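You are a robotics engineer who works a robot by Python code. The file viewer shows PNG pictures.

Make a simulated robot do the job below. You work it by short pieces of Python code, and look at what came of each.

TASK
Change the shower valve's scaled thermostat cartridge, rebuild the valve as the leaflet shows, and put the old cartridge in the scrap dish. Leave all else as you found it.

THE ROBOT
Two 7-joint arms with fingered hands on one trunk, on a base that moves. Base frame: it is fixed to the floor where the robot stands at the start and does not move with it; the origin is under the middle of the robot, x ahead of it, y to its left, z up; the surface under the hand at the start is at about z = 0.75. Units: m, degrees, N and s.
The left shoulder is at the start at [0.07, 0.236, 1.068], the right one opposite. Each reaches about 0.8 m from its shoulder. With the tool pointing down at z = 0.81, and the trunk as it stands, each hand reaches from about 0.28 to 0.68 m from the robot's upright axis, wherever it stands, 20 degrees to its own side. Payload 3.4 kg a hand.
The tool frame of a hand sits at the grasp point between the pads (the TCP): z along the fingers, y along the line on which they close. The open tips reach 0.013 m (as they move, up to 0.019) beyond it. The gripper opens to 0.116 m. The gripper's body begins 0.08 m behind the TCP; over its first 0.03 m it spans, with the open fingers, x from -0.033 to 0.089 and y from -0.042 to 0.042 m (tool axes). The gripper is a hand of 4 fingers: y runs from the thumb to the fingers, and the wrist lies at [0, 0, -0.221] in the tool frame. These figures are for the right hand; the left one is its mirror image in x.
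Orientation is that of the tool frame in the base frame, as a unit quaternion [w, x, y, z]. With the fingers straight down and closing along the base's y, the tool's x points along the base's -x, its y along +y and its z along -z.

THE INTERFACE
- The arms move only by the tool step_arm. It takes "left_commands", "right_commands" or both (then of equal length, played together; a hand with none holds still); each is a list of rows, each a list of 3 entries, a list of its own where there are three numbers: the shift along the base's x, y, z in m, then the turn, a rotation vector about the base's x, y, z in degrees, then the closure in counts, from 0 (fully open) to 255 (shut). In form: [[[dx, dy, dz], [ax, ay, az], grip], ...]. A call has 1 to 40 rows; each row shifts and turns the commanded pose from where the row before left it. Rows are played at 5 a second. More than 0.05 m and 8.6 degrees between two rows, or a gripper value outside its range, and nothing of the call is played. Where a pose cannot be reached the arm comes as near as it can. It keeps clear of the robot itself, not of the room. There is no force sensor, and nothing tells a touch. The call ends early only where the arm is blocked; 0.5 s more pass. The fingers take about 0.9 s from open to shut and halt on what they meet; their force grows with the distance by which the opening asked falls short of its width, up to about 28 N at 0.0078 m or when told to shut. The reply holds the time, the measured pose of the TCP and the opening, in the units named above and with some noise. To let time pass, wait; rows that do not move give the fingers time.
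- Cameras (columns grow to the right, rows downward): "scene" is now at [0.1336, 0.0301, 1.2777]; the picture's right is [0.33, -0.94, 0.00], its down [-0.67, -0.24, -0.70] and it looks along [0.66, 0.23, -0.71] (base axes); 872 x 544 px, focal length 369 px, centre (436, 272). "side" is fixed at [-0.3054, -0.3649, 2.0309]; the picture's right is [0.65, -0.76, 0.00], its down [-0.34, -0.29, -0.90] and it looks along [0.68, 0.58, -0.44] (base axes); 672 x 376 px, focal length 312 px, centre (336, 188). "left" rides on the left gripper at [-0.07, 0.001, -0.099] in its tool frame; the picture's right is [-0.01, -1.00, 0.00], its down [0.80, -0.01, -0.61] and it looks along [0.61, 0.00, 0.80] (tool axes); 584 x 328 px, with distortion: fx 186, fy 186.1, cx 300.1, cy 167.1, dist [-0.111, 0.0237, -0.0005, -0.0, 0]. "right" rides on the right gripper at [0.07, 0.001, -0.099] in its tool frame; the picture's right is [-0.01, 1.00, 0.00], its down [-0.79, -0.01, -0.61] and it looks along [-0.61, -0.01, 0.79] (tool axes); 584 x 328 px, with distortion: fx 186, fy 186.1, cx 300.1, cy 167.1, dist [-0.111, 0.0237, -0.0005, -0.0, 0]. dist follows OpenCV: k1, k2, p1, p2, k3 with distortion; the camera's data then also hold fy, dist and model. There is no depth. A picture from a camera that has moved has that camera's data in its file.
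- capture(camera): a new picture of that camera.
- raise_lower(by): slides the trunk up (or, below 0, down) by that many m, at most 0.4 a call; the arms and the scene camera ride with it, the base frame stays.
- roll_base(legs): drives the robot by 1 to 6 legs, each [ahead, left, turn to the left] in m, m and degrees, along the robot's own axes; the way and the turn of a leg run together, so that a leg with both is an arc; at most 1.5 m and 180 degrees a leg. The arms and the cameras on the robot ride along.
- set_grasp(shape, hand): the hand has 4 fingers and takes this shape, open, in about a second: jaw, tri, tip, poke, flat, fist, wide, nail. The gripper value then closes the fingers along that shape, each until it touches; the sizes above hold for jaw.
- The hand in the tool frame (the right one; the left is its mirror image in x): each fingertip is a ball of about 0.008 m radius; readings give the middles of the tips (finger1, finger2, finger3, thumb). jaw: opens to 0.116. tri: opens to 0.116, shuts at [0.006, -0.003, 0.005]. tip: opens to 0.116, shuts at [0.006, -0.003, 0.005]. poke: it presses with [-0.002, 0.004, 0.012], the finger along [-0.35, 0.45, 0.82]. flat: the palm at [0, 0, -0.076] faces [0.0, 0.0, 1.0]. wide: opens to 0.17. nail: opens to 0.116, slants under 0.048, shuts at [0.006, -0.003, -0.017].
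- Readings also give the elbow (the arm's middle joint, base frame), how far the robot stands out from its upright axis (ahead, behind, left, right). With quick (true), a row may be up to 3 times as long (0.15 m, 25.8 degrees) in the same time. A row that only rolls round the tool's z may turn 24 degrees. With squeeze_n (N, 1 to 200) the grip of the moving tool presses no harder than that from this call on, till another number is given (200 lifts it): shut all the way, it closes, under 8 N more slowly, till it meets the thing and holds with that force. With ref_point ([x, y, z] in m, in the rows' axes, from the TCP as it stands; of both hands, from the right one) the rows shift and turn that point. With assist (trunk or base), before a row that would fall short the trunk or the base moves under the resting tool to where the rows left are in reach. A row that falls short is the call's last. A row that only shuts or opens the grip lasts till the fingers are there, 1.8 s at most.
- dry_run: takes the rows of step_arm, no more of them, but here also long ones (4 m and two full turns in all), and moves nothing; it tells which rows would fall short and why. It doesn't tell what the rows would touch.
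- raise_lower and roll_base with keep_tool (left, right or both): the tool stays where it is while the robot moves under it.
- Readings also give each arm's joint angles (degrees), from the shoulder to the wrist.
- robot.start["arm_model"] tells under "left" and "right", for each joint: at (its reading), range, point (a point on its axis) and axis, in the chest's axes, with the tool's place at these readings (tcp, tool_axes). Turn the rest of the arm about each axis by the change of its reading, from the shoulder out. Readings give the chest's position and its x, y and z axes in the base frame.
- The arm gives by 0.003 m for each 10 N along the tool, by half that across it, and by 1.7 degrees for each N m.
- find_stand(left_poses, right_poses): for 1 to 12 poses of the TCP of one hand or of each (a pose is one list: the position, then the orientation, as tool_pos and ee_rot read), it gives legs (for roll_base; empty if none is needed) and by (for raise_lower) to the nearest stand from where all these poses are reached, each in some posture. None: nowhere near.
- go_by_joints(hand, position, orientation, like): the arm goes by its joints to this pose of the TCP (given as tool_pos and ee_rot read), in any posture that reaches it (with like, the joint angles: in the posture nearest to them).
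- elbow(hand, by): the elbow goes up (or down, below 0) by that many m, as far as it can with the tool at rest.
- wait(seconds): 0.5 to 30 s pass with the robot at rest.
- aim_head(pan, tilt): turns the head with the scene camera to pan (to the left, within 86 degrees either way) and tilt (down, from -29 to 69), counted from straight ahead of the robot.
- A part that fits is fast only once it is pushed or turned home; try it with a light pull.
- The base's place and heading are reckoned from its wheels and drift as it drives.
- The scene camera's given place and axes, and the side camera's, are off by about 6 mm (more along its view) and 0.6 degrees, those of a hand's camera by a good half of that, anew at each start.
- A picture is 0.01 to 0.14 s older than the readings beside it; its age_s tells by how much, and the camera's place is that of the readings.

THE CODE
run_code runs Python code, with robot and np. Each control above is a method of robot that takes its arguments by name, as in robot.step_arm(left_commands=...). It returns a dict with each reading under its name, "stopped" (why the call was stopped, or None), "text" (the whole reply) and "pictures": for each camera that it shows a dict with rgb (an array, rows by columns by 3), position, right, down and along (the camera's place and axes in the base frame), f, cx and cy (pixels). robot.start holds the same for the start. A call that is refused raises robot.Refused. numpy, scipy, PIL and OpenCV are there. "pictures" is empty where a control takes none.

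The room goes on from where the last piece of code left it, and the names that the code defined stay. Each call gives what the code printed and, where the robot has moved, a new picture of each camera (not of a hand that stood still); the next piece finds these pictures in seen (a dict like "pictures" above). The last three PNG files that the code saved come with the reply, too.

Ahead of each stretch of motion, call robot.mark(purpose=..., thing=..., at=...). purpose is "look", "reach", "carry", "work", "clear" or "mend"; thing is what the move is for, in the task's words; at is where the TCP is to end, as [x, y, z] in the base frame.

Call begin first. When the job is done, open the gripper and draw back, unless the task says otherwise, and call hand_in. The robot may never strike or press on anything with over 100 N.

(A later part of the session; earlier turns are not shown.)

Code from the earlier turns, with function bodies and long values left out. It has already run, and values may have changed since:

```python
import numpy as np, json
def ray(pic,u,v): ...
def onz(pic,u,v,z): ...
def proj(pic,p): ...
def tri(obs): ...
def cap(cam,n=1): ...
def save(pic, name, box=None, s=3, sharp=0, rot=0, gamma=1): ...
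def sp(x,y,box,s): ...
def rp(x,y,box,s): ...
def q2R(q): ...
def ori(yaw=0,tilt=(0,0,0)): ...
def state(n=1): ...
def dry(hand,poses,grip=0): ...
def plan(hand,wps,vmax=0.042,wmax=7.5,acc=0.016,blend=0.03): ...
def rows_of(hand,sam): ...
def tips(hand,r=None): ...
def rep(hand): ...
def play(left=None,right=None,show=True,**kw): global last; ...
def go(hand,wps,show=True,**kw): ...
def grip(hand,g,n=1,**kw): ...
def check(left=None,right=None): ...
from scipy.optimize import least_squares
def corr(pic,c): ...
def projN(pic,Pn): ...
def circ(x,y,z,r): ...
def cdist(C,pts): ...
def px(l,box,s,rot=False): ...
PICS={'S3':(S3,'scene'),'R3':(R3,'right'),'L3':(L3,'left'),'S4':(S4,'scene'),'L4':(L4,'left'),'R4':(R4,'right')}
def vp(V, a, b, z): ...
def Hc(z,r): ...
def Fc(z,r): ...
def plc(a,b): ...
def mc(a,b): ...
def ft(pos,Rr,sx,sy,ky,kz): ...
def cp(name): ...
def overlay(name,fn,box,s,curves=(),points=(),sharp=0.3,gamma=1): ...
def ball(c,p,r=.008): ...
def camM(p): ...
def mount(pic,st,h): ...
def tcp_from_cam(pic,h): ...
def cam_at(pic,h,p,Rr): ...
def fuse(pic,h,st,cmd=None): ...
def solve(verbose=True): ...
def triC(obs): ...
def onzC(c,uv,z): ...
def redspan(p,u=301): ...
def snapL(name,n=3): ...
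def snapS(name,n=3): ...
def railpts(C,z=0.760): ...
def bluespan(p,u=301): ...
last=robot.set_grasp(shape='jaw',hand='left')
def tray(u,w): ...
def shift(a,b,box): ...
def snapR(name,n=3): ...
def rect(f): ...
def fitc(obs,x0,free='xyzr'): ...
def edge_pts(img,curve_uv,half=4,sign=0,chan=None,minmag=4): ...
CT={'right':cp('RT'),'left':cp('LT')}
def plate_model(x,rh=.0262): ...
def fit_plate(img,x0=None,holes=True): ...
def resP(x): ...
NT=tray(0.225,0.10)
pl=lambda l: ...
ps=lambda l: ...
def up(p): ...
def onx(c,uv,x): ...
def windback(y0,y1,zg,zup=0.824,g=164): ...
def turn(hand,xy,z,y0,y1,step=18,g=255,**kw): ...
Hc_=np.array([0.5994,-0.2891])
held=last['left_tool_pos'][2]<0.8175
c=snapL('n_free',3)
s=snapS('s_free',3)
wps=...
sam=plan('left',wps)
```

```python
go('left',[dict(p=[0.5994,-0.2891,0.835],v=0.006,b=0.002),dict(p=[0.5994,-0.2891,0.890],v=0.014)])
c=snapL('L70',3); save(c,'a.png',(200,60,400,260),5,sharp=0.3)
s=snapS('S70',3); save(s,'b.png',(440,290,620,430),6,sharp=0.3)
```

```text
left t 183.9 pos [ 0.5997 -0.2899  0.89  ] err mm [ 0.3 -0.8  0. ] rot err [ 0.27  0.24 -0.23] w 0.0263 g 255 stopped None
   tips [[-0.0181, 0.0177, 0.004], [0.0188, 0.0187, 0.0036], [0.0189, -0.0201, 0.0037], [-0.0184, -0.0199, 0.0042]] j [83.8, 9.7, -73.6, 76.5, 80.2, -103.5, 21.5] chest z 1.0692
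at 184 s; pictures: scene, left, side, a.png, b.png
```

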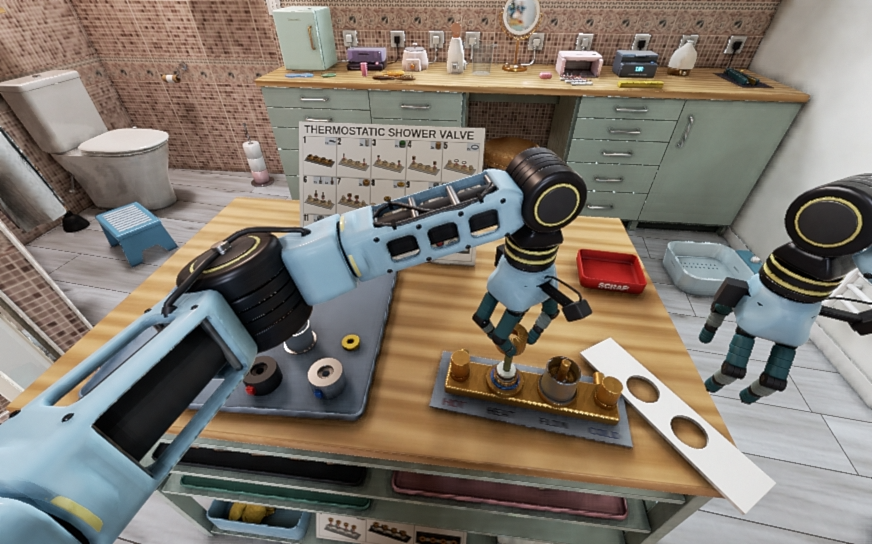

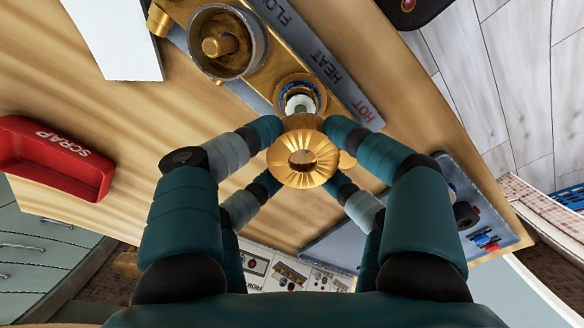

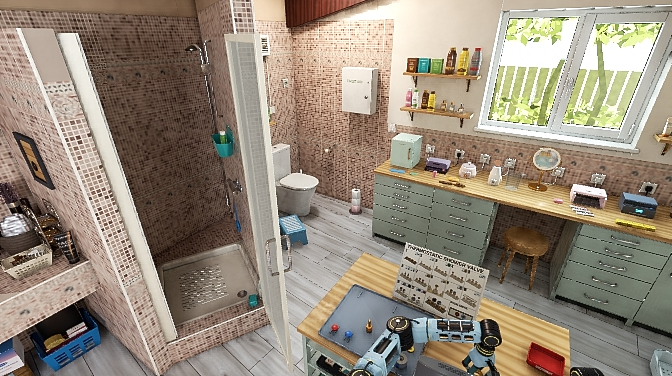

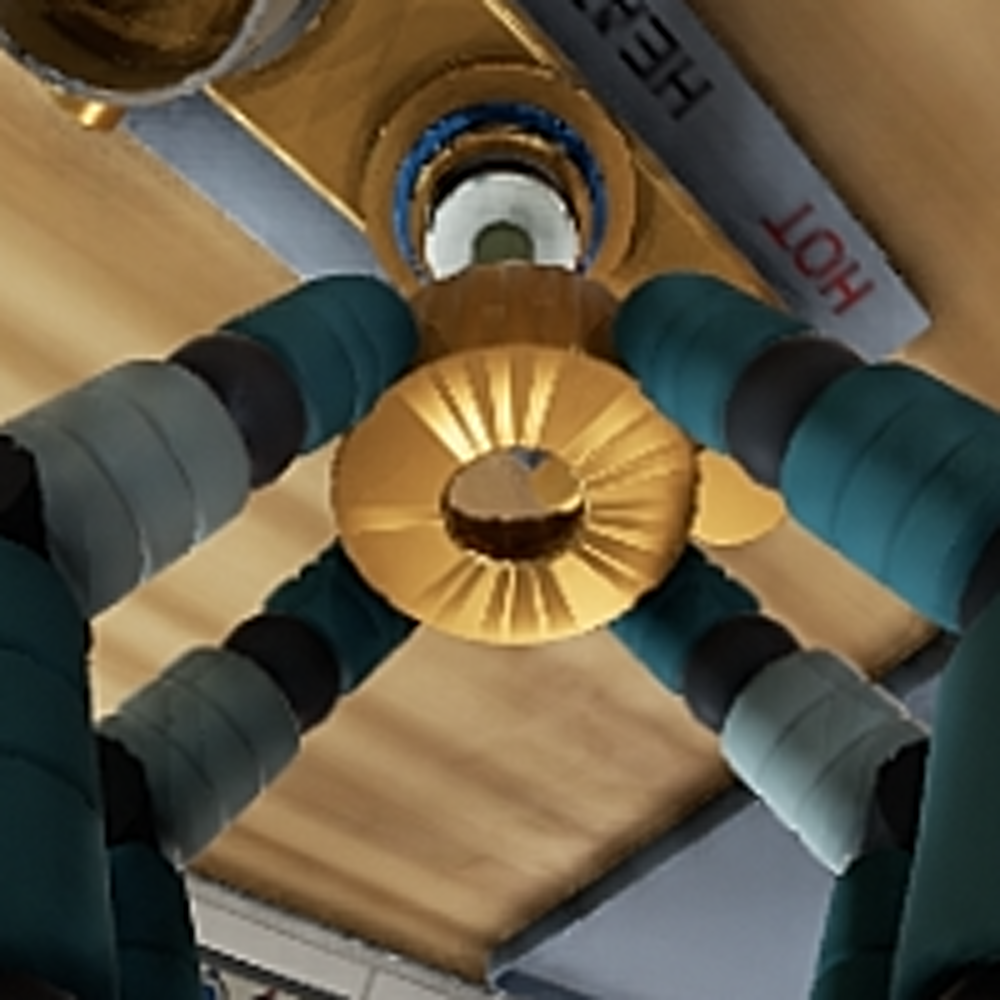

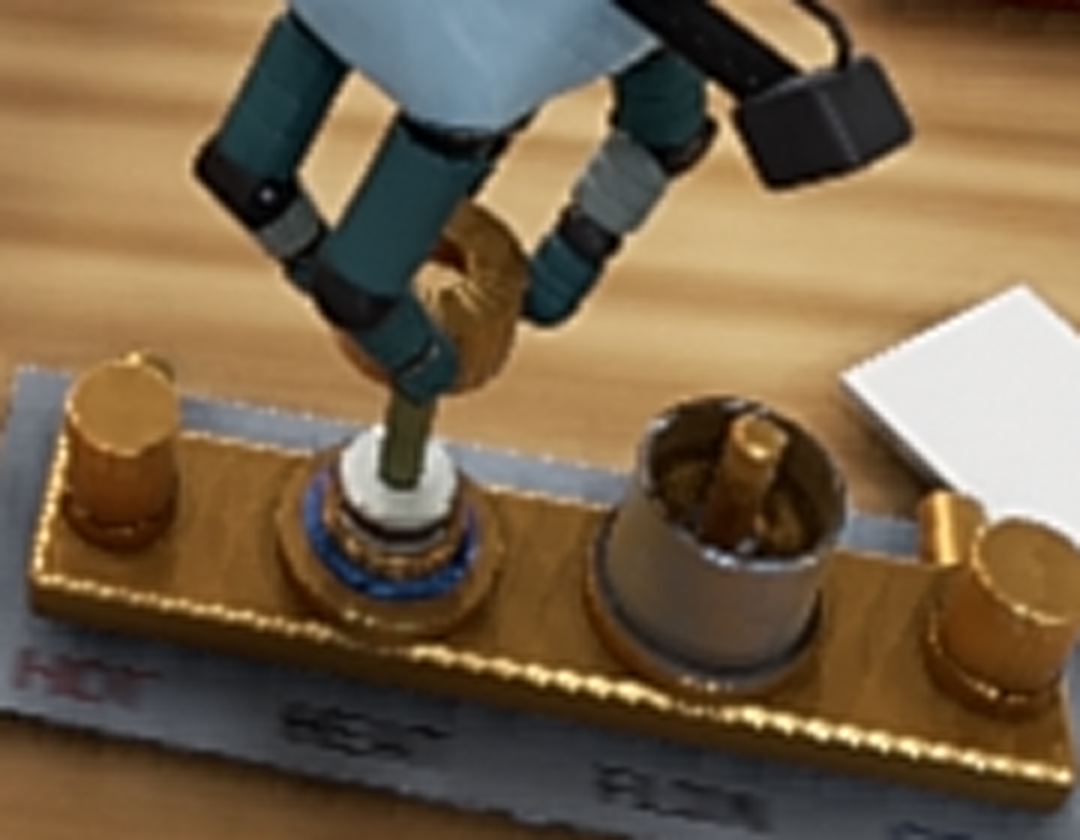

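```python
box=(200,60,400,260)
top=px([(333,495),(350,425),(420,368),(515,345),(620,370),(680,430),(698,495),(675,570),(600,625),(515,642),(430,625),(360,570)],box,5)
ct=CT['left']
print(ct.keys())
x,e=fitc([(ct,top)],[0,0,-0.002,0.021],'xyz');print('nut top tool',x,e)
bot=px([(430,290),(470,270),(515,263),(565,270),(605,290)],box,5)
x2,e=fitc([(ct,bot)],[x[0],x[1],0.02,0.021],'z');print('nut bottom tool',x2,e)
go('left',[dict(p=[0.605,-0.270,0.900],R=ori(-128),b=0.012),dict(p=[0.693,0.046,0.885],R=ori(-20),b=0.04),dict(p=[0.693,0.046,0.797],R=ori(2))])
c=snapL('L71',3); save(c,'a.png',None,2,sharp=0.3)
s=snapS('S71',3); save(s,'b.png',(440,320,600,430),7,sharp=0.3)
```

```text
dict_keys(['position', 'right', 'down', 'along', 'f', 'cx', 'cy', 'fy', 'dist', 'model', 'age_s', 'rgb', 'tcp', 'R'])
nut top tool [-0.0024 -0.0012 -0.0065  0.021 ] 0.29
nut bottom tool [-0.0024 -0.0012  0.0155  0.021 ] 0.36
left t 189.5 pos [0.6923 0.0469 0.7958] err mm [-0.7  0.9 -1.2] rot err [0.23 0.23 0.06] w 0.0263 g 255 stopped None
   tips [[-0.0181, 0.0177, 0.004], [0.0188, 0.0187, 0.0036], [0.0189, -0.0201, 0.0037], [-0.0184, -0.0199, 0.0042]] j [73.7, 40.5, -69.1, 59.7, 74.1, -92.4, 108.5] chest z 1.0681
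at 190 s; pictures: scene, left, side, a.png, b.png
```

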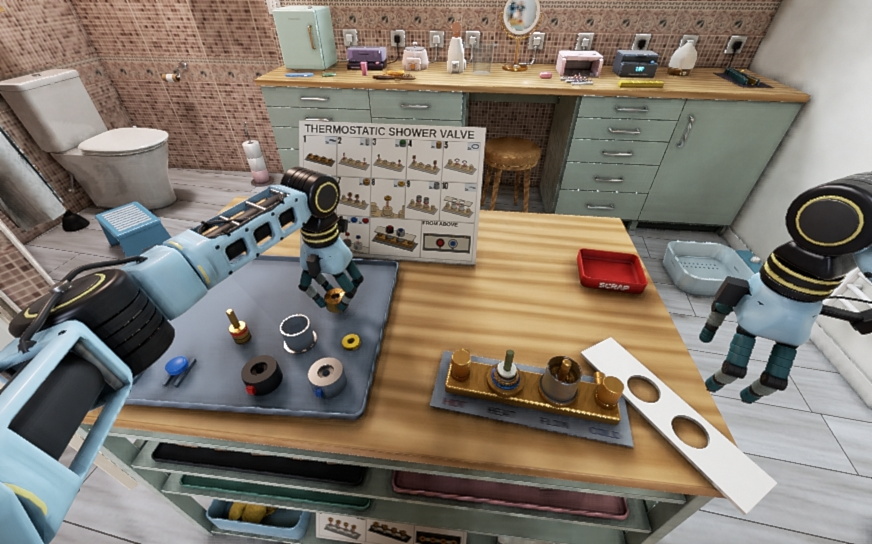

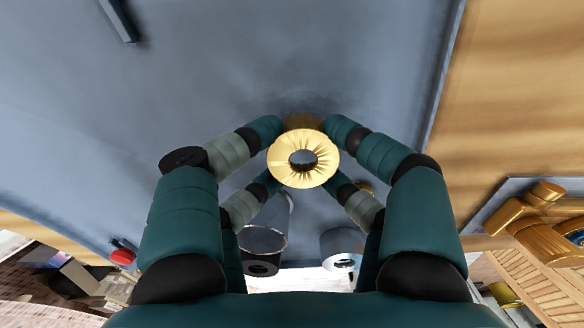

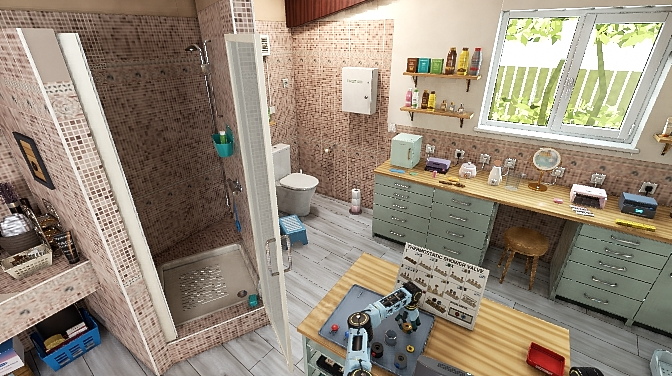

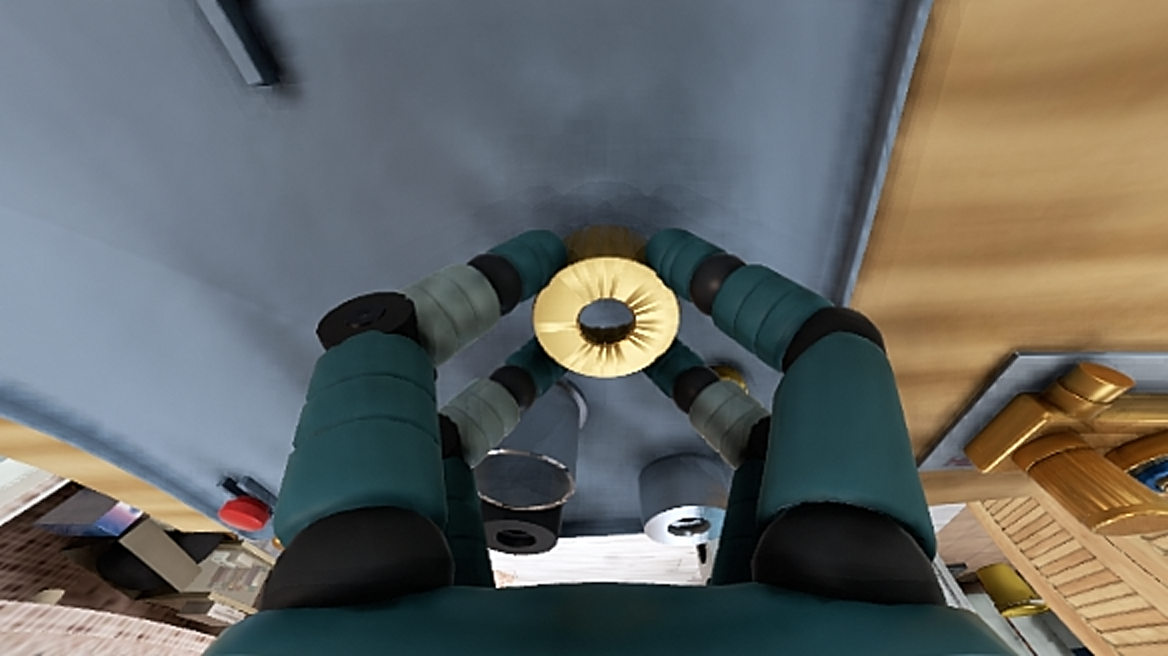

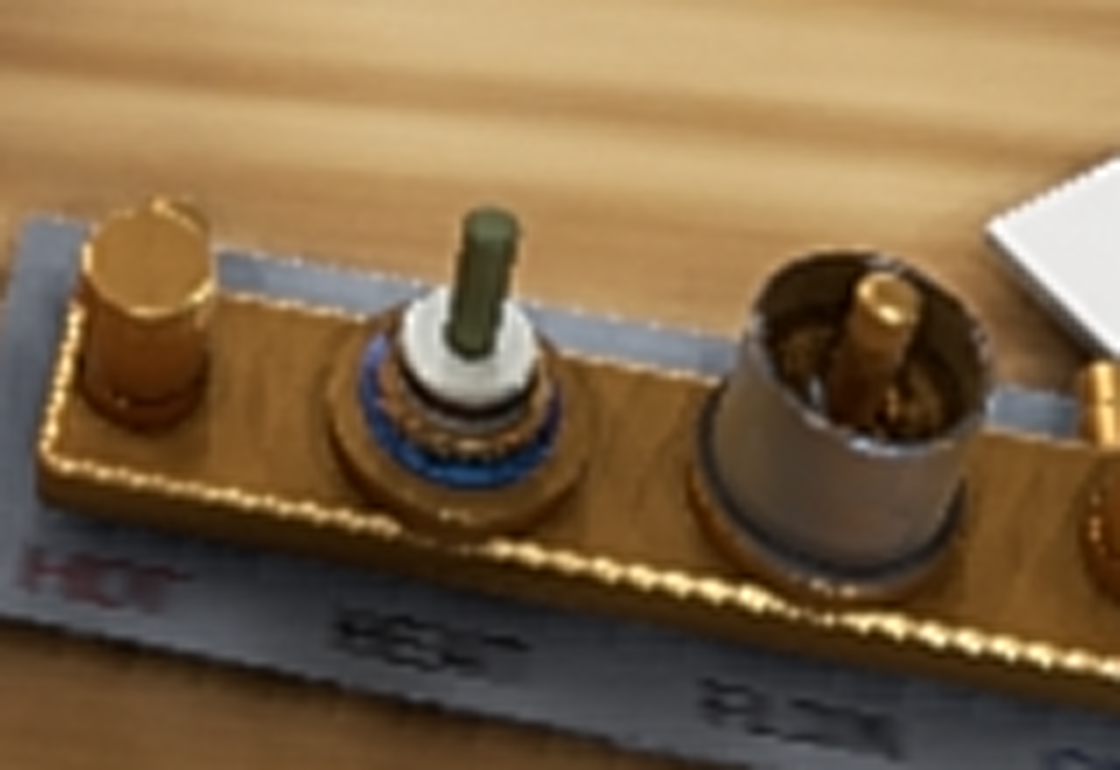

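```python
boxS=(440,320,600,430);boxL=(200,60,400,260)
S=cp('S71');L=cp('L70')
wt_S=px([(402,345),(415,305),(445,286),(520,305),(537,345),(520,385),(470,403),(420,385)],boxS,7)
wt_L=px([(425,245),(435,205),(465,178),(505,170),(545,180),(572,210),(580,245)],boxL,5)
x,e=fitc([(S,wt_S),(L,wt_L)],[0.599,-0.29,0.805,0.014]);print('body top',x,e)
x,e=fitc([(S,wt_S),(L,wt_L)],[0.5989,-0.2901,0.805,0.014],'zr');print('body top',x,e)
col_S=px([(385,385),(400,425),(430,450),(465,458),(505,448),(540,420),(553,385)],boxS,7)
col_L=px([(412,225),(425,175),(460,142),(505,133),(550,145),(580,180),(592,220)],boxL,5)
x,e=fitc([(S,col_S),(L,col_L)],[0.5989,-0.2901,0.795,0.018],'zr');print('collar bottom?',x,e)
se_S=px([(360,390),(372,435),(410,475),(460,487),(510,473),(548,438),(562,395)],boxS,7)
se_L=px([(394,225),(402,175),(440,122),(500,103),(560,122),(597,170),(606,215)],boxL,5)
x,e=fitc([(S,se_S),(L,se_L)],[0.5989,-0.2901,0.787,0.022],'zr');print('seal outer',x,e)
print('stem top',triC([(S,sp(491,228,boxS,7)),(cp('n_free'),np.array([598,380])/2)]))
save(cp('S71'),'a.png',(205,290,275,360),12,sharp=0.4)
sd=cap('side',3);save(sd,'b.png',(345,305,395,355),14,sharp=0.4)
save(cp('S71'),'c.png',(295,150,400,235),10,sharp=0.5)
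```

```text
body top [ 0.5985 -0.2893  0.8082  0.0151] 0.32
body top [ 0.5989 -0.2901  0.808   0.015 ] 0.61
collar bottom? [ 0.5989 -0.2901  0.7931  0.0183] 0.65
seal outer [ 0.5989 -0.2901  0.7872  0.0222] 0.61
stem top (array([ 0.5998, -0.2891,  0.8472]), [0.00027617071048359834, 0.0002761707104836096])
at 190 s; pictures: a.png, b.png, c.png
```

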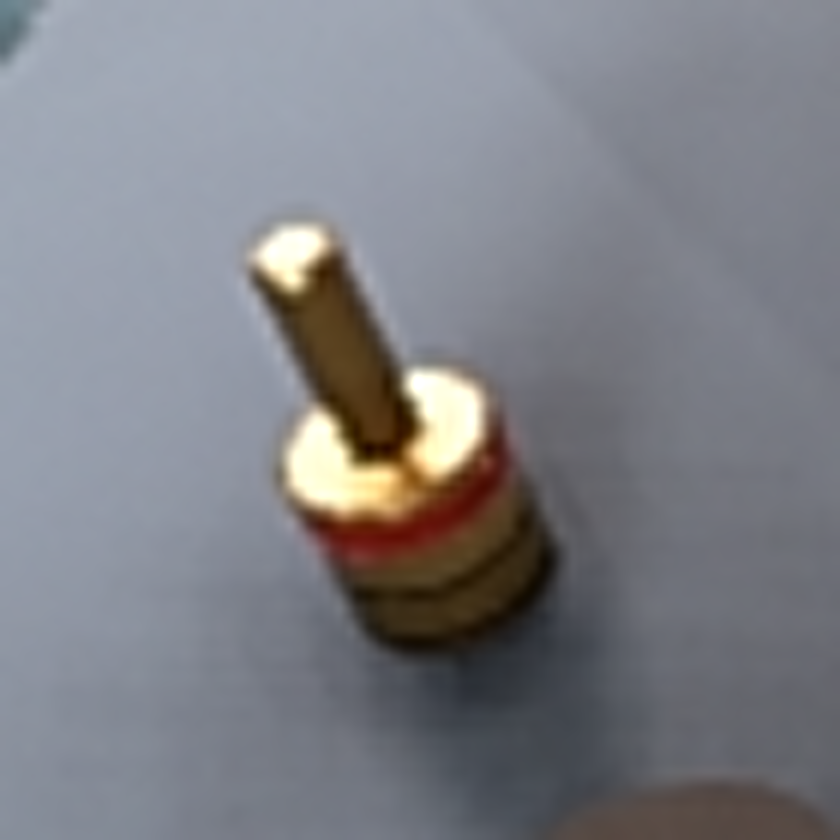

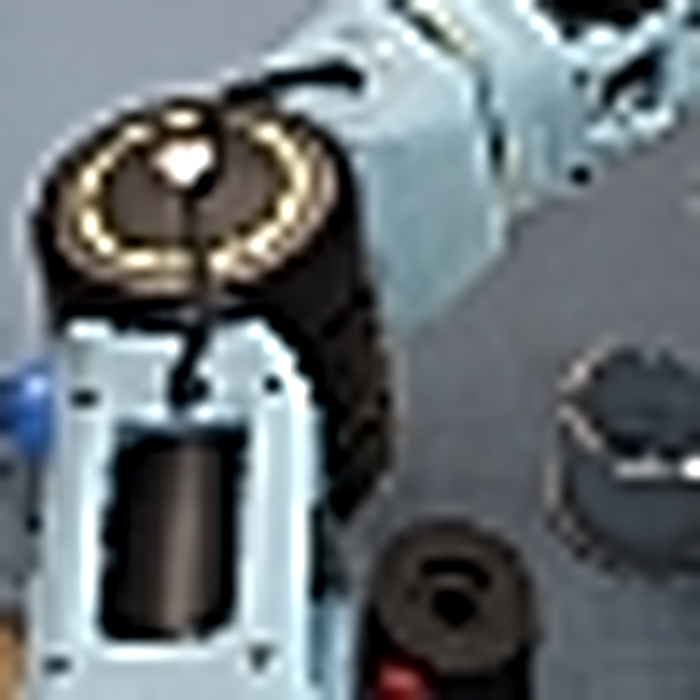

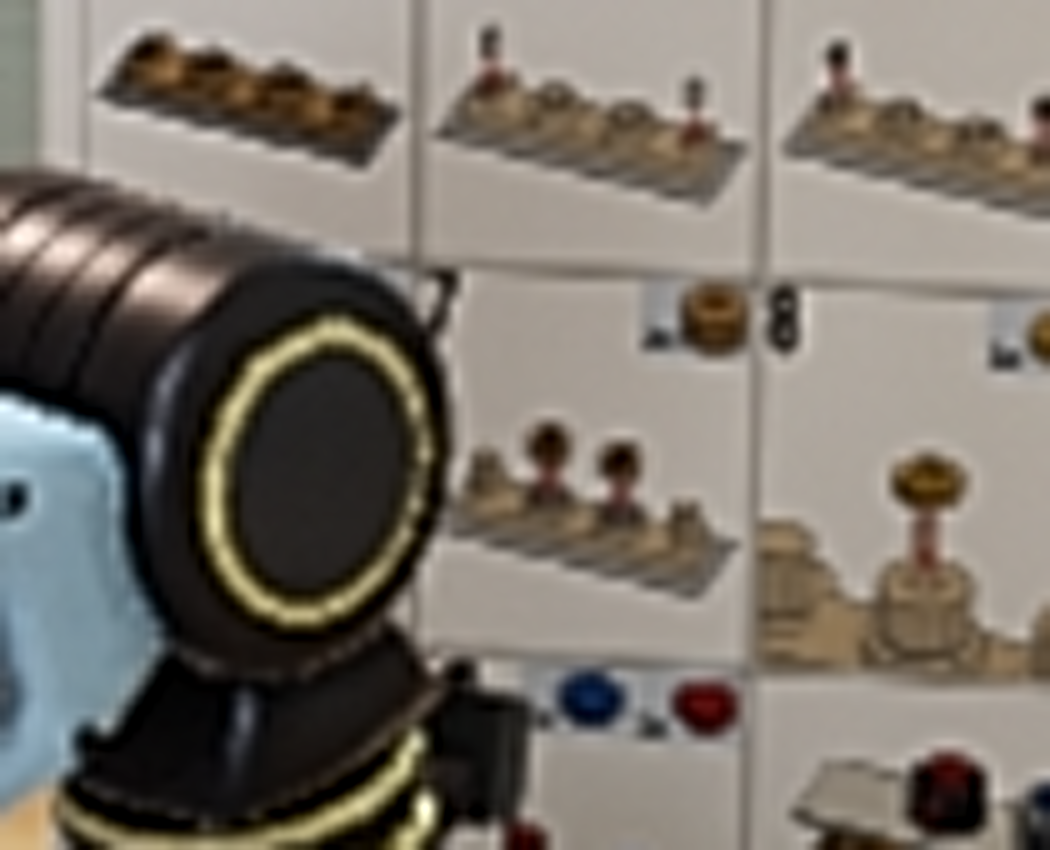

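```python
b=(205,290,275,360)
topN=px([(283,465),(300,420),(420,370),(465,375),(493,410),(480,465),(430,505),(370,522),(315,510)],b,12)
botN=px([(365,635),(410,655),(460,648),(515,615),(552,570)],b,12)
stN=sp(294,258,b,12)
def res(v):
    x,y,zt=v
    r=[cdist(projN(S,circ(x,y,zt,0.015)),topN),cdist(projN(S,circ(x,y,0.7555,0.015)),botN),(projN(S,np.array([x,y,zt+0.0395]))[0]-stN)]
    return np.concatenate(r)
s_=least_squares(res,[0.588,0.183,0.785],x_scale=0.001);print(s_.x,np.round(s_.fun,2))
NC=s_.x[:2]
overlay('S71','a.png',b,12,curves=[circ(*s_.x,0.015),circ(*s_.x[:2],0.7555,0.015),circ(*s_.x[:2],s_.x[2]+0.0395,0.006)])
# earlier hand pictures that see the new cartridge
for n in PICS:
    if PICS[n][1]=='left':
        c=cp(n);u=projN(c,np.r_[NC,0.785])[0];d=np.r_[NC,0.785]-np.array(c['position'])
        if np.dot(d,c['along'])>0.05 and 20<u[0]<560 and 10<u[1]<290 and np.linalg.norm(d)<0.27: print(n,np.round(u),round(np.linalg.norm(d),3),np.round(c['position'],3))
```

```text
[0.5853 0.1875 0.7855] [ 0.2  -0.45  0.01 -0.03  0.27 -0.34 -0.43 -0.2   0.54  0.08 -0.26 -0.22
  0.21  0.29  0.01  0.17]
L3 [220.  15.] 0.22 [0.57  0.115 0.993]
L19 [71. 19.] 0.125 [0.582 0.097 0.871]
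L20 [63. 18.] 0.124 [0.582 0.097 0.869]
L21 [57. 17.] 0.123 [0.582 0.096 0.867]
L22 [59. 18.] 0.122 [0.582 0.098 0.867]
L35 [153. 172.] 0.169 [0.671 0.082 0.884]
L36 [153. 171.] 0.168 [0.67  0.082 0.884]
L51 [ 35. 201.] 0.237 [ 0.688 -0.01   0.866]
L52 [ 34. 202.] 0.237 [ 0.689 -0.01   0.866]
L71 [165. 231.] 0.245 [0.758 0.049 0.889]
at 190 s; pictures: a.png
```

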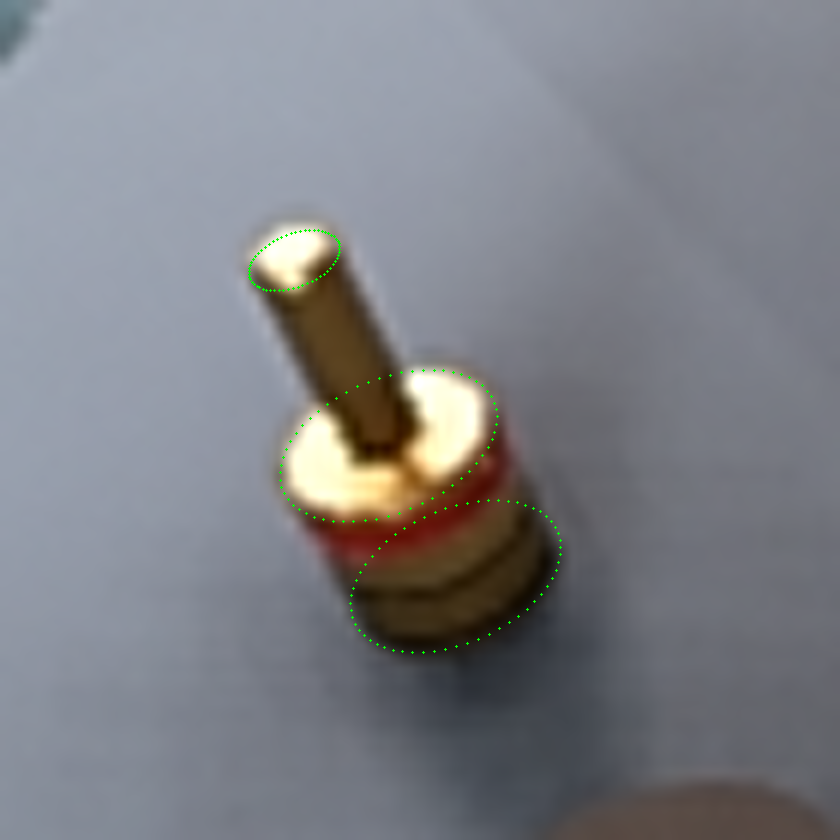

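```python
go('left',[dict(p=[0.693,0.046,0.781],v=0.01,b=0.002),dict(p=[0.693,0.046,0.7745],v=0.003)])
c=snapL('L72',3); save(c,'a.png',(200,60,400,260),4,sharp=0.3)
top=px([(333,495),(350,425),(420,368),(515,345),(620,370),(680,430),(698,495),(675,570),(600,625),(515,642),(430,625),(360,570)],(200,60,400,260),5)
print(shift(cp('L70'),cp('L72'),(275,135,330,185)))
```

```text
left t 191.2 pos [0.6925 0.045  0.7758] err mm [-0.5 -1.   1.3] rot err [0.23 0.12 0.06] w 0.0267 g 255 stopped None
   tips [[-0.0181, 0.0177, 0.004], [0.0188, 0.0187, 0.0036], [0.0186, -0.02, 0.0038], [-0.0194, -0.0199, 0.0022]] j [71.8, 39.8, -69.2, 58.6, 73.4, -90.2, 108.1] chest z 1.0665
(array([-0.3642, -0.6036], dtype=float32), 0.648)
at 191 s; pictures: scene, left, side, a.png
```

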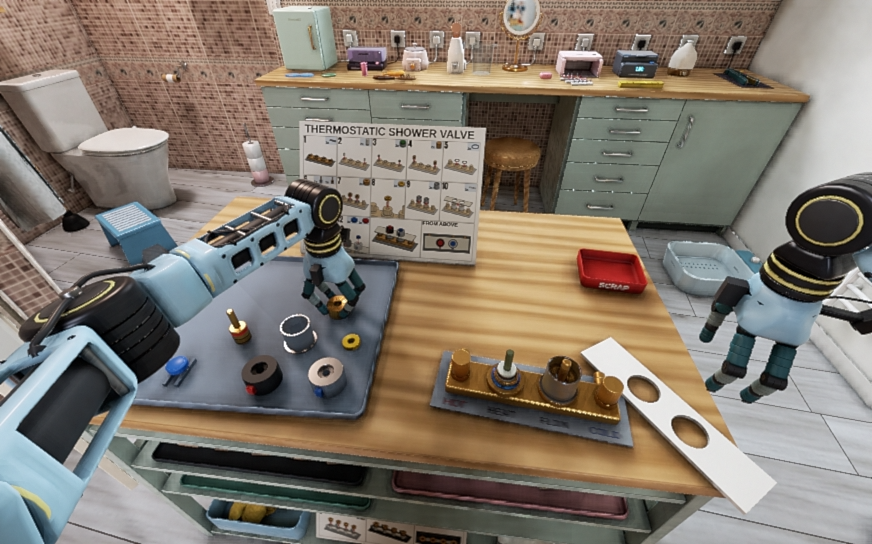

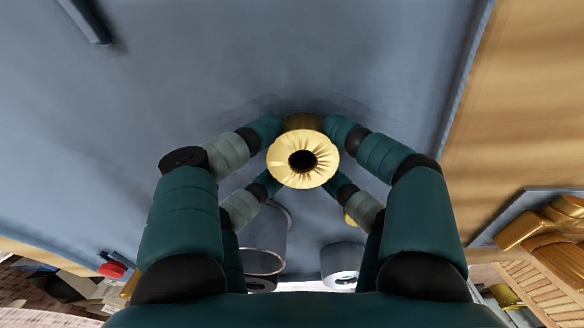

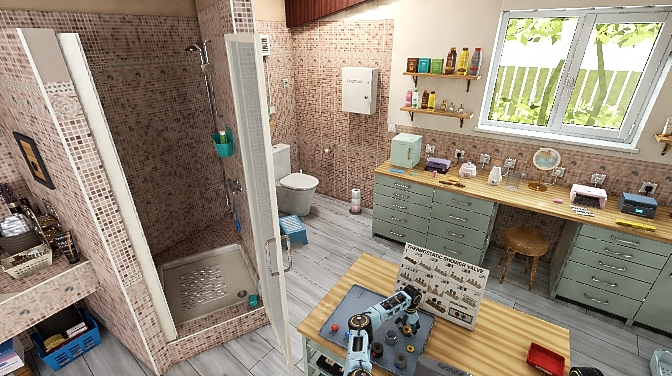

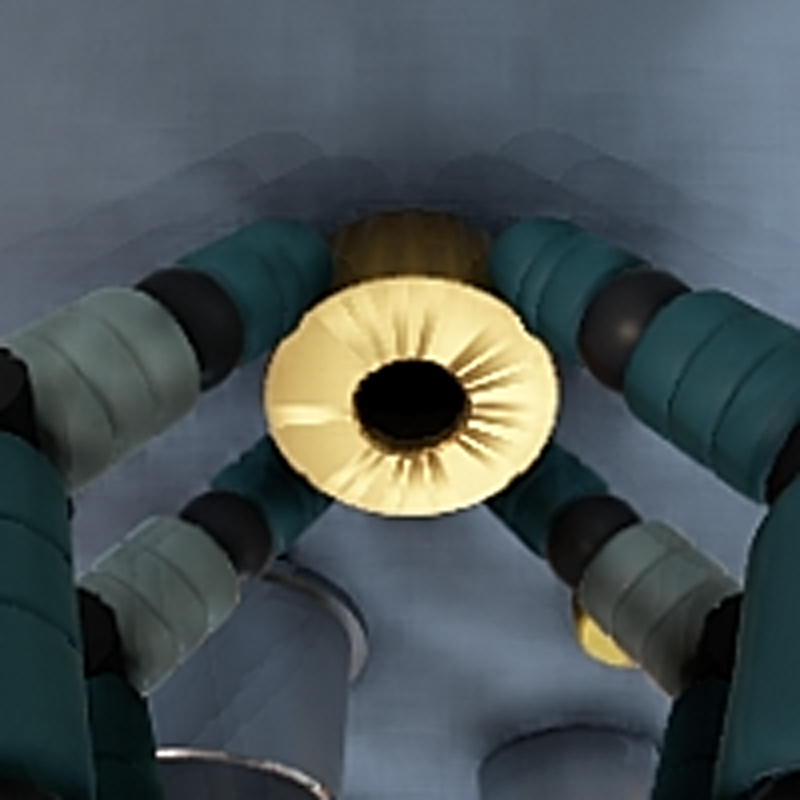

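```python
robot.mark(purpose='clear',thing='cartridge nut',at=[0.693,0.046,0.81])
grip('left',164,show=False)
c=snapL('L73',2); save(c,'a.png',(200,60,400,260),4,sharp=0.3)
robot.mark(purpose='reach',thing='old cartridge',at=[0.5992,-0.2893,0.809])
go('left',[dict(p=[0.693,0.046,0.815],b=0.015),dict(p=[0.66,-0.08,0.88],b=0.04),dict(p=[0.5992,-0.2893,0.885],b=0.015),dict(p=[0.5992,-0.2893,0.828],v=0.02)])
c=snapL('L74',3)
overlay('L74','b.png',(220,60,380,220),6,curves=[circ(0.5989,-0.2901,0.808,0.015),circ(0.5989,-0.2901,0.8475,0.006),circ(0.5989,-0.2901,0.7945,0.018)])
save(c,'c.png',(260,90,345,175),12,sharp=0.4)
```

```text
left t 196.6 pos [ 0.5998 -0.2905  0.8274] err mm [ 0.6 -1.2 -0.6] rot err [0.23 0.23 0.06] w 0.0422 g 164 stopped None
   tips [[-0.0187, 0.0287, 0.0039], [0.0192, 0.0277, 0.0036], [0.0192, -0.029, 0.005], [-0.0195, -0.0296, 0.0047]] j [76.2, 9.5, -73.9, 76.9, 73.3, -100.1, 155.9] chest z 1.0635
at 197 s; pictures: scene, left, side, a.png, b.png, c.png
```

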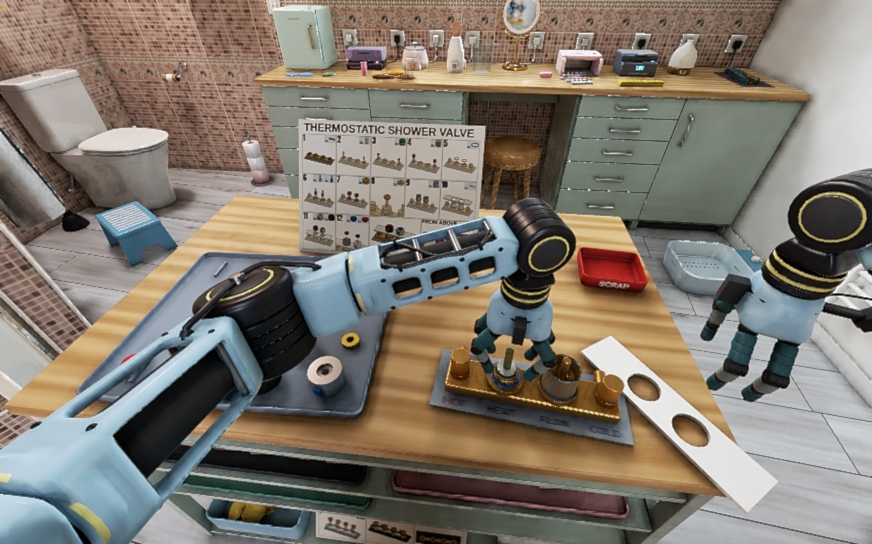

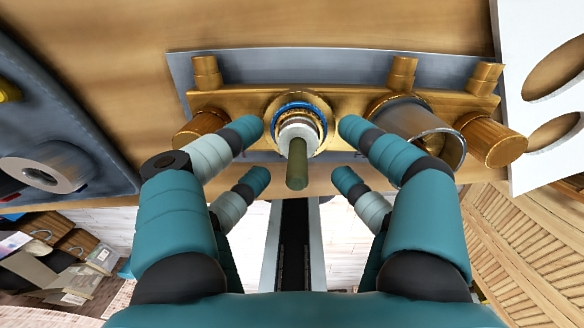

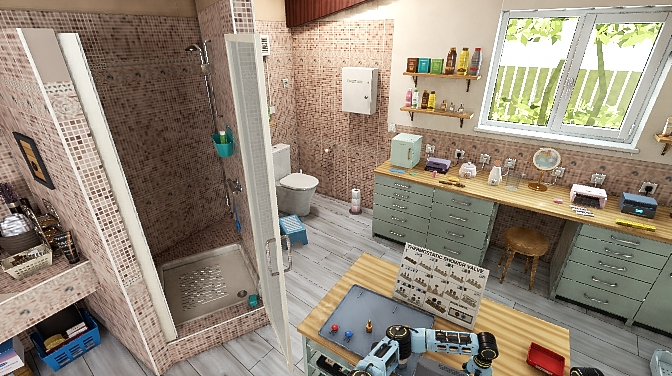

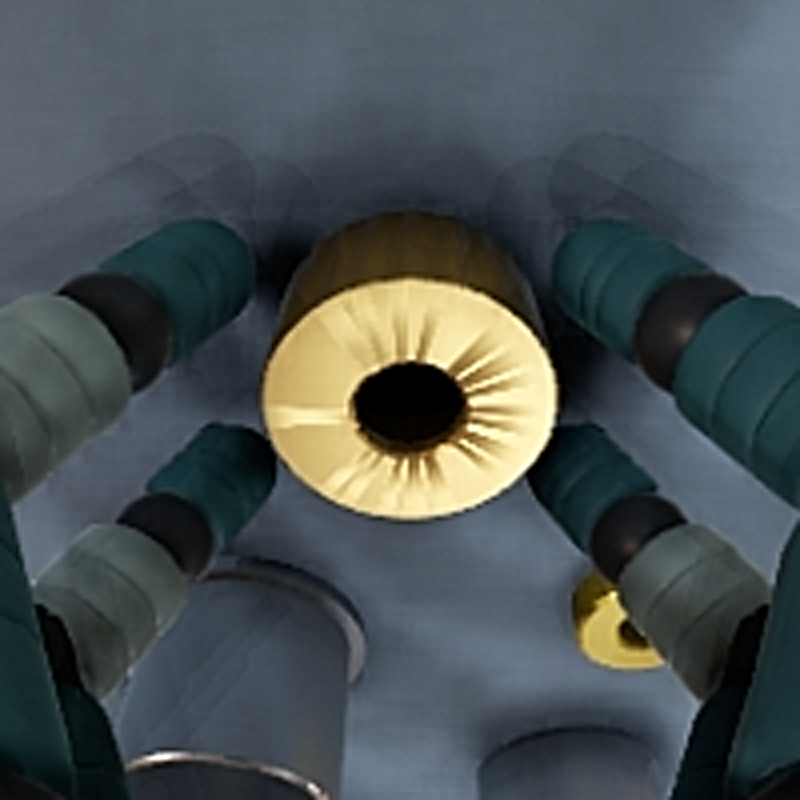

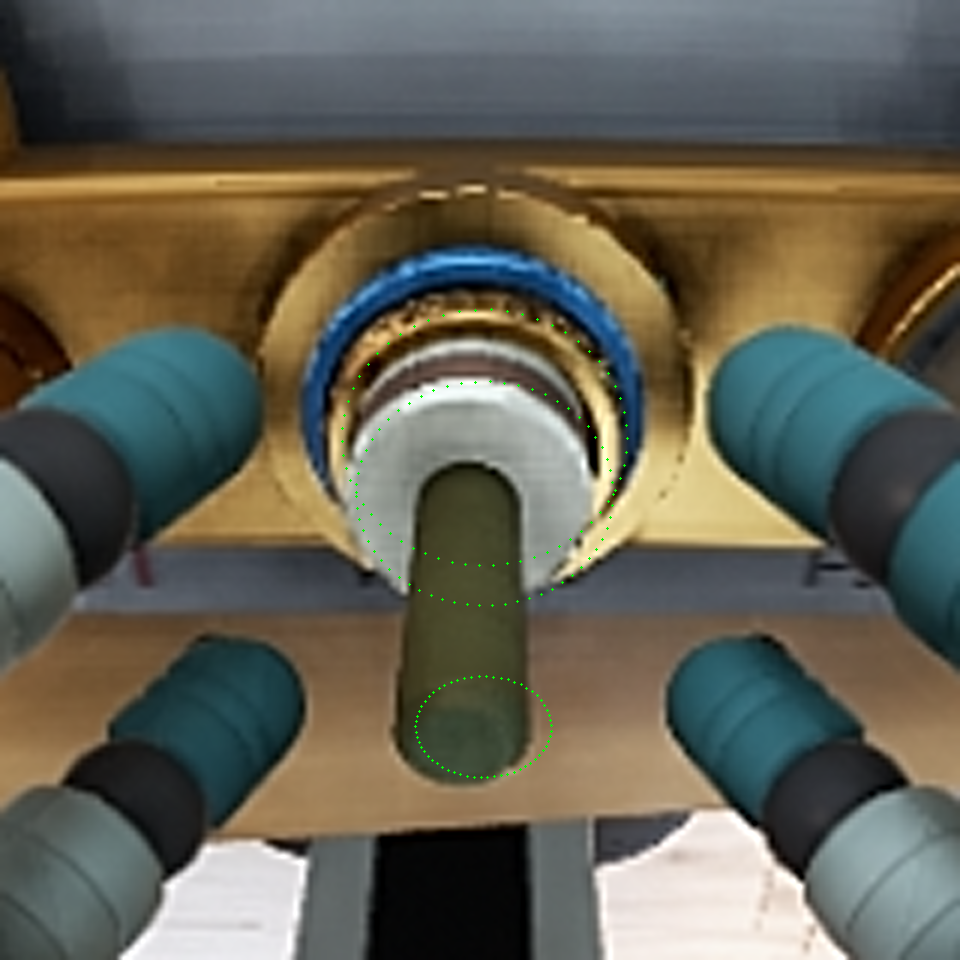

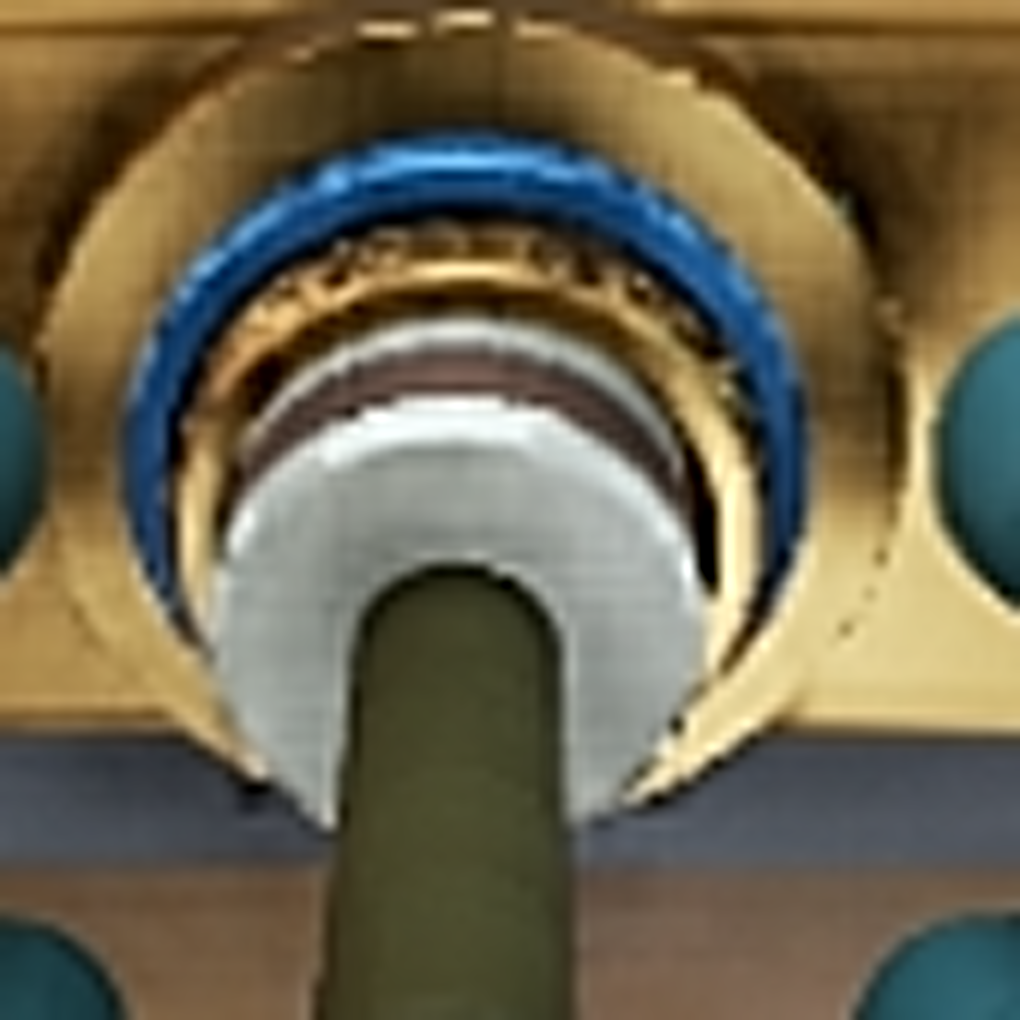

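```python
go('left',[dict(p=[0.5990,-0.2882,0.8092],v=0.01,g=180)])
c=snapL('L75',3)
overlay('L75','b.png',(220,60,380,240),6,curves=[circ(0.5989,-0.2901,0.808,0.015),circ(0.5989,-0.2901,0.8475,0.006),circ(0.5989,-0.2901,0.7945,0.018)])
print(c['position'],tcp_from_cam(PICS['L75'][0],'left')[0])
```

```text
left t 197.7 pos [ 0.5989 -0.2895  0.8084] err mm [-0.1 -1.3 -0.8] rot err [0.34 0.24 0.06] w 0.0331 g 180 stopped None
   tips [[-0.019, 0.025, 0.0052], [0.0191, 0.0247, 0.0049], [0.0187, -0.0246, 0.0047], [-0.0198, -0.0246, 0.0049]] j [74.4, 9.8, -74.8, 76.5, 71.9, -98.2, 155.3] chest z 1.0635
[ 0.6646 -0.2867  0.902 ] [ 0.599  -0.2893  0.8089]
at 198 s; pictures: scene, left, side, b.png
```

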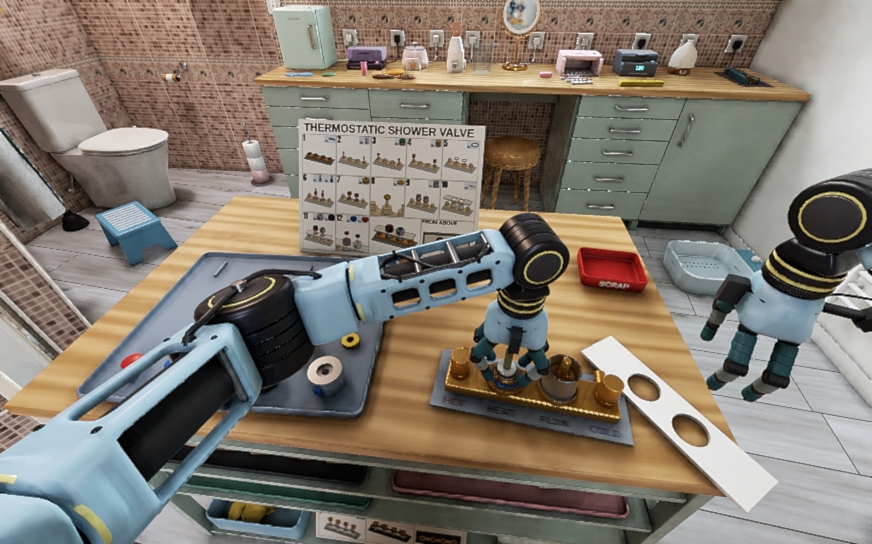

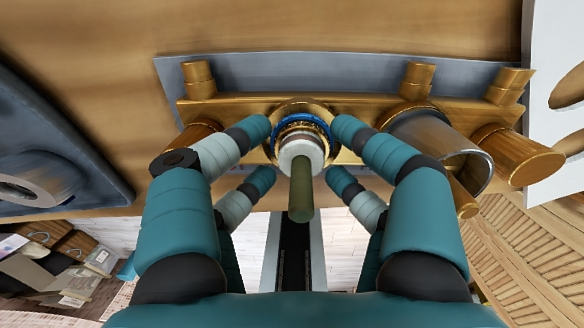

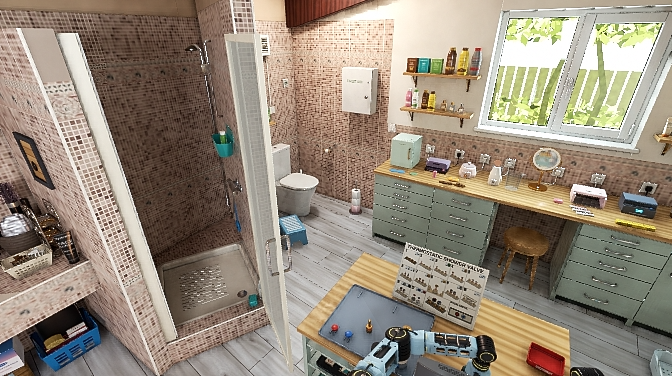

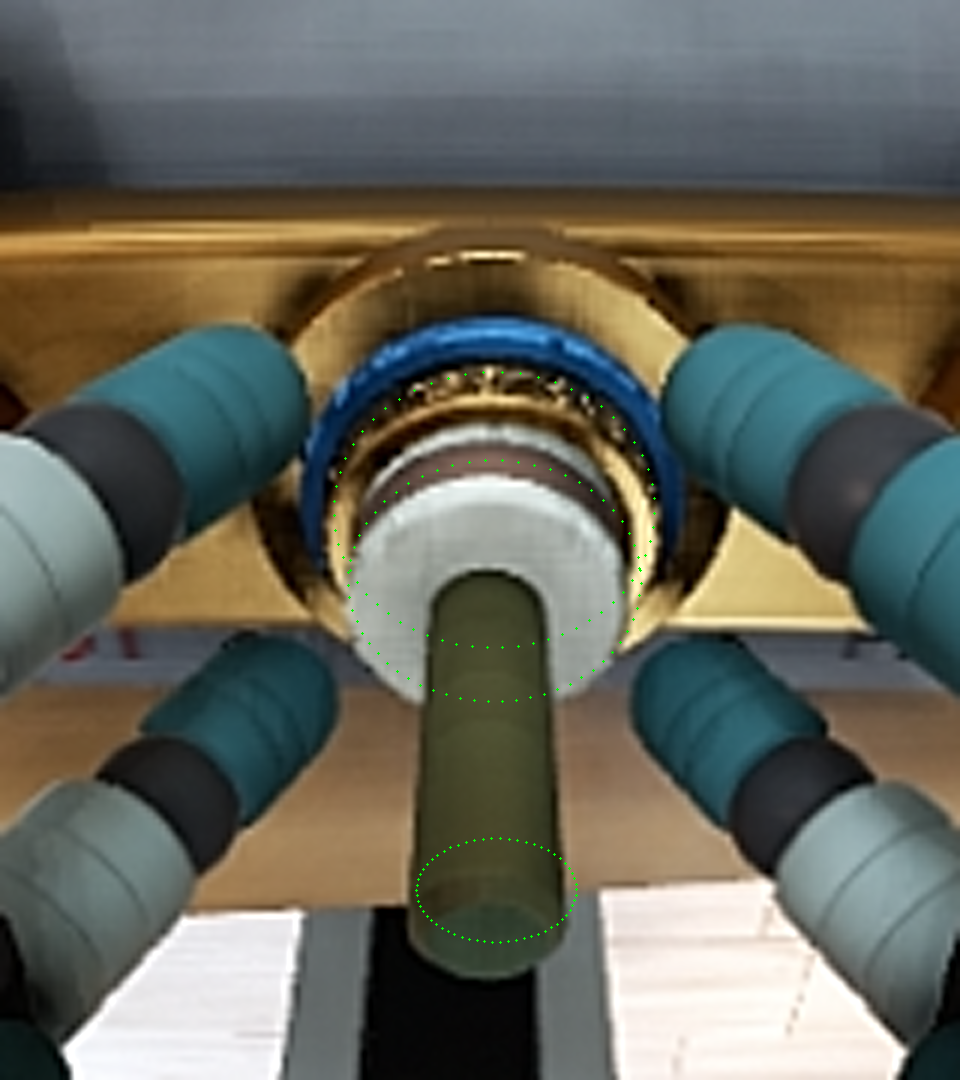

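```python
b=(220,60,380,240)
bt=px([(348,600),(360,545),(400,497),(487,474),(570,495),(615,545),(628,600),(605,665),(565,695),(410,697),(365,660)],b,6)
st=px([(408,920),(420,952),(455,972),(487,977),(520,971),(555,950),(567,920)],b,6)
def fitcart(bt,st,x0=(0,0,0),hs=0.0395):
    def res(v):
        return np.concatenate([cdist(projN(ct,circ(v[0],v[1],v[2],0.015)),bt),cdist(projN(ct,circ(v[0],v[1],v[2]-hs,0.006)),st)])
    s=least_squares(res,x0,x_scale=0.001);return np.round(s.x*1000,1),np.round(np.sqrt(np.mean(s.fun**2)),2)
print(fitcart(bt,st),fitc([(ct,bt)],[0,0,0,0.015],'xyz'))
sl_=px([(300,490),(320,410),(400,340),(490,318),(580,338),(660,410),(685,490)],b,6)
print(fitc([(ct,sl_)],[0,0,0.02,0.0222],'xyz'))
# compare nut in hand (4-ball centred) for the x offset of the camera model
print('TCP pos',last['left_tool_pos'])
```

```text
(array([ 0.4, -0. , -1.8]), np.float64(0.79)) (array([ 0.0022, -0.0001,  0.0014,  0.015 ]), 0.47)
(array([ 0.0003, -0.0006,  0.0189,  0.0222]), 0.2)
TCP pos [0.5989, -0.2895, 0.8084]
at 198 s; pictures: none, as the robot has not moved
```

```python
go('left',[dict(p=[0.5988,-0.2882,0.8102],v=0.005,g=195)],show=False)
grip('left',255)
c=snapL('L76',3);Gct=c
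save(c,'b.png',(220,60,380,240),6,sharp=0.3)
```

```text
left t 200.1 pos [ 0.6003 -0.2895  0.8094] err mm [ 1.5 -1.3 -0.8] rot err [ 0.11  0.12 -0.05] w 0.005 g 255 stopped None
   tips [[-0.0189, 0.0089, 0.0051], [0.0186, 0.0101, 0.0047], [0.0188, -0.0126, 0.005], [-0.0198, -0.0102, 0.0047]] j [74.4, 10.0, -74.7, 76.8, 72.0, -98.4, 155.3] chest z 1.0635
at 200 s; pictures: scene, left, side, b.png
```

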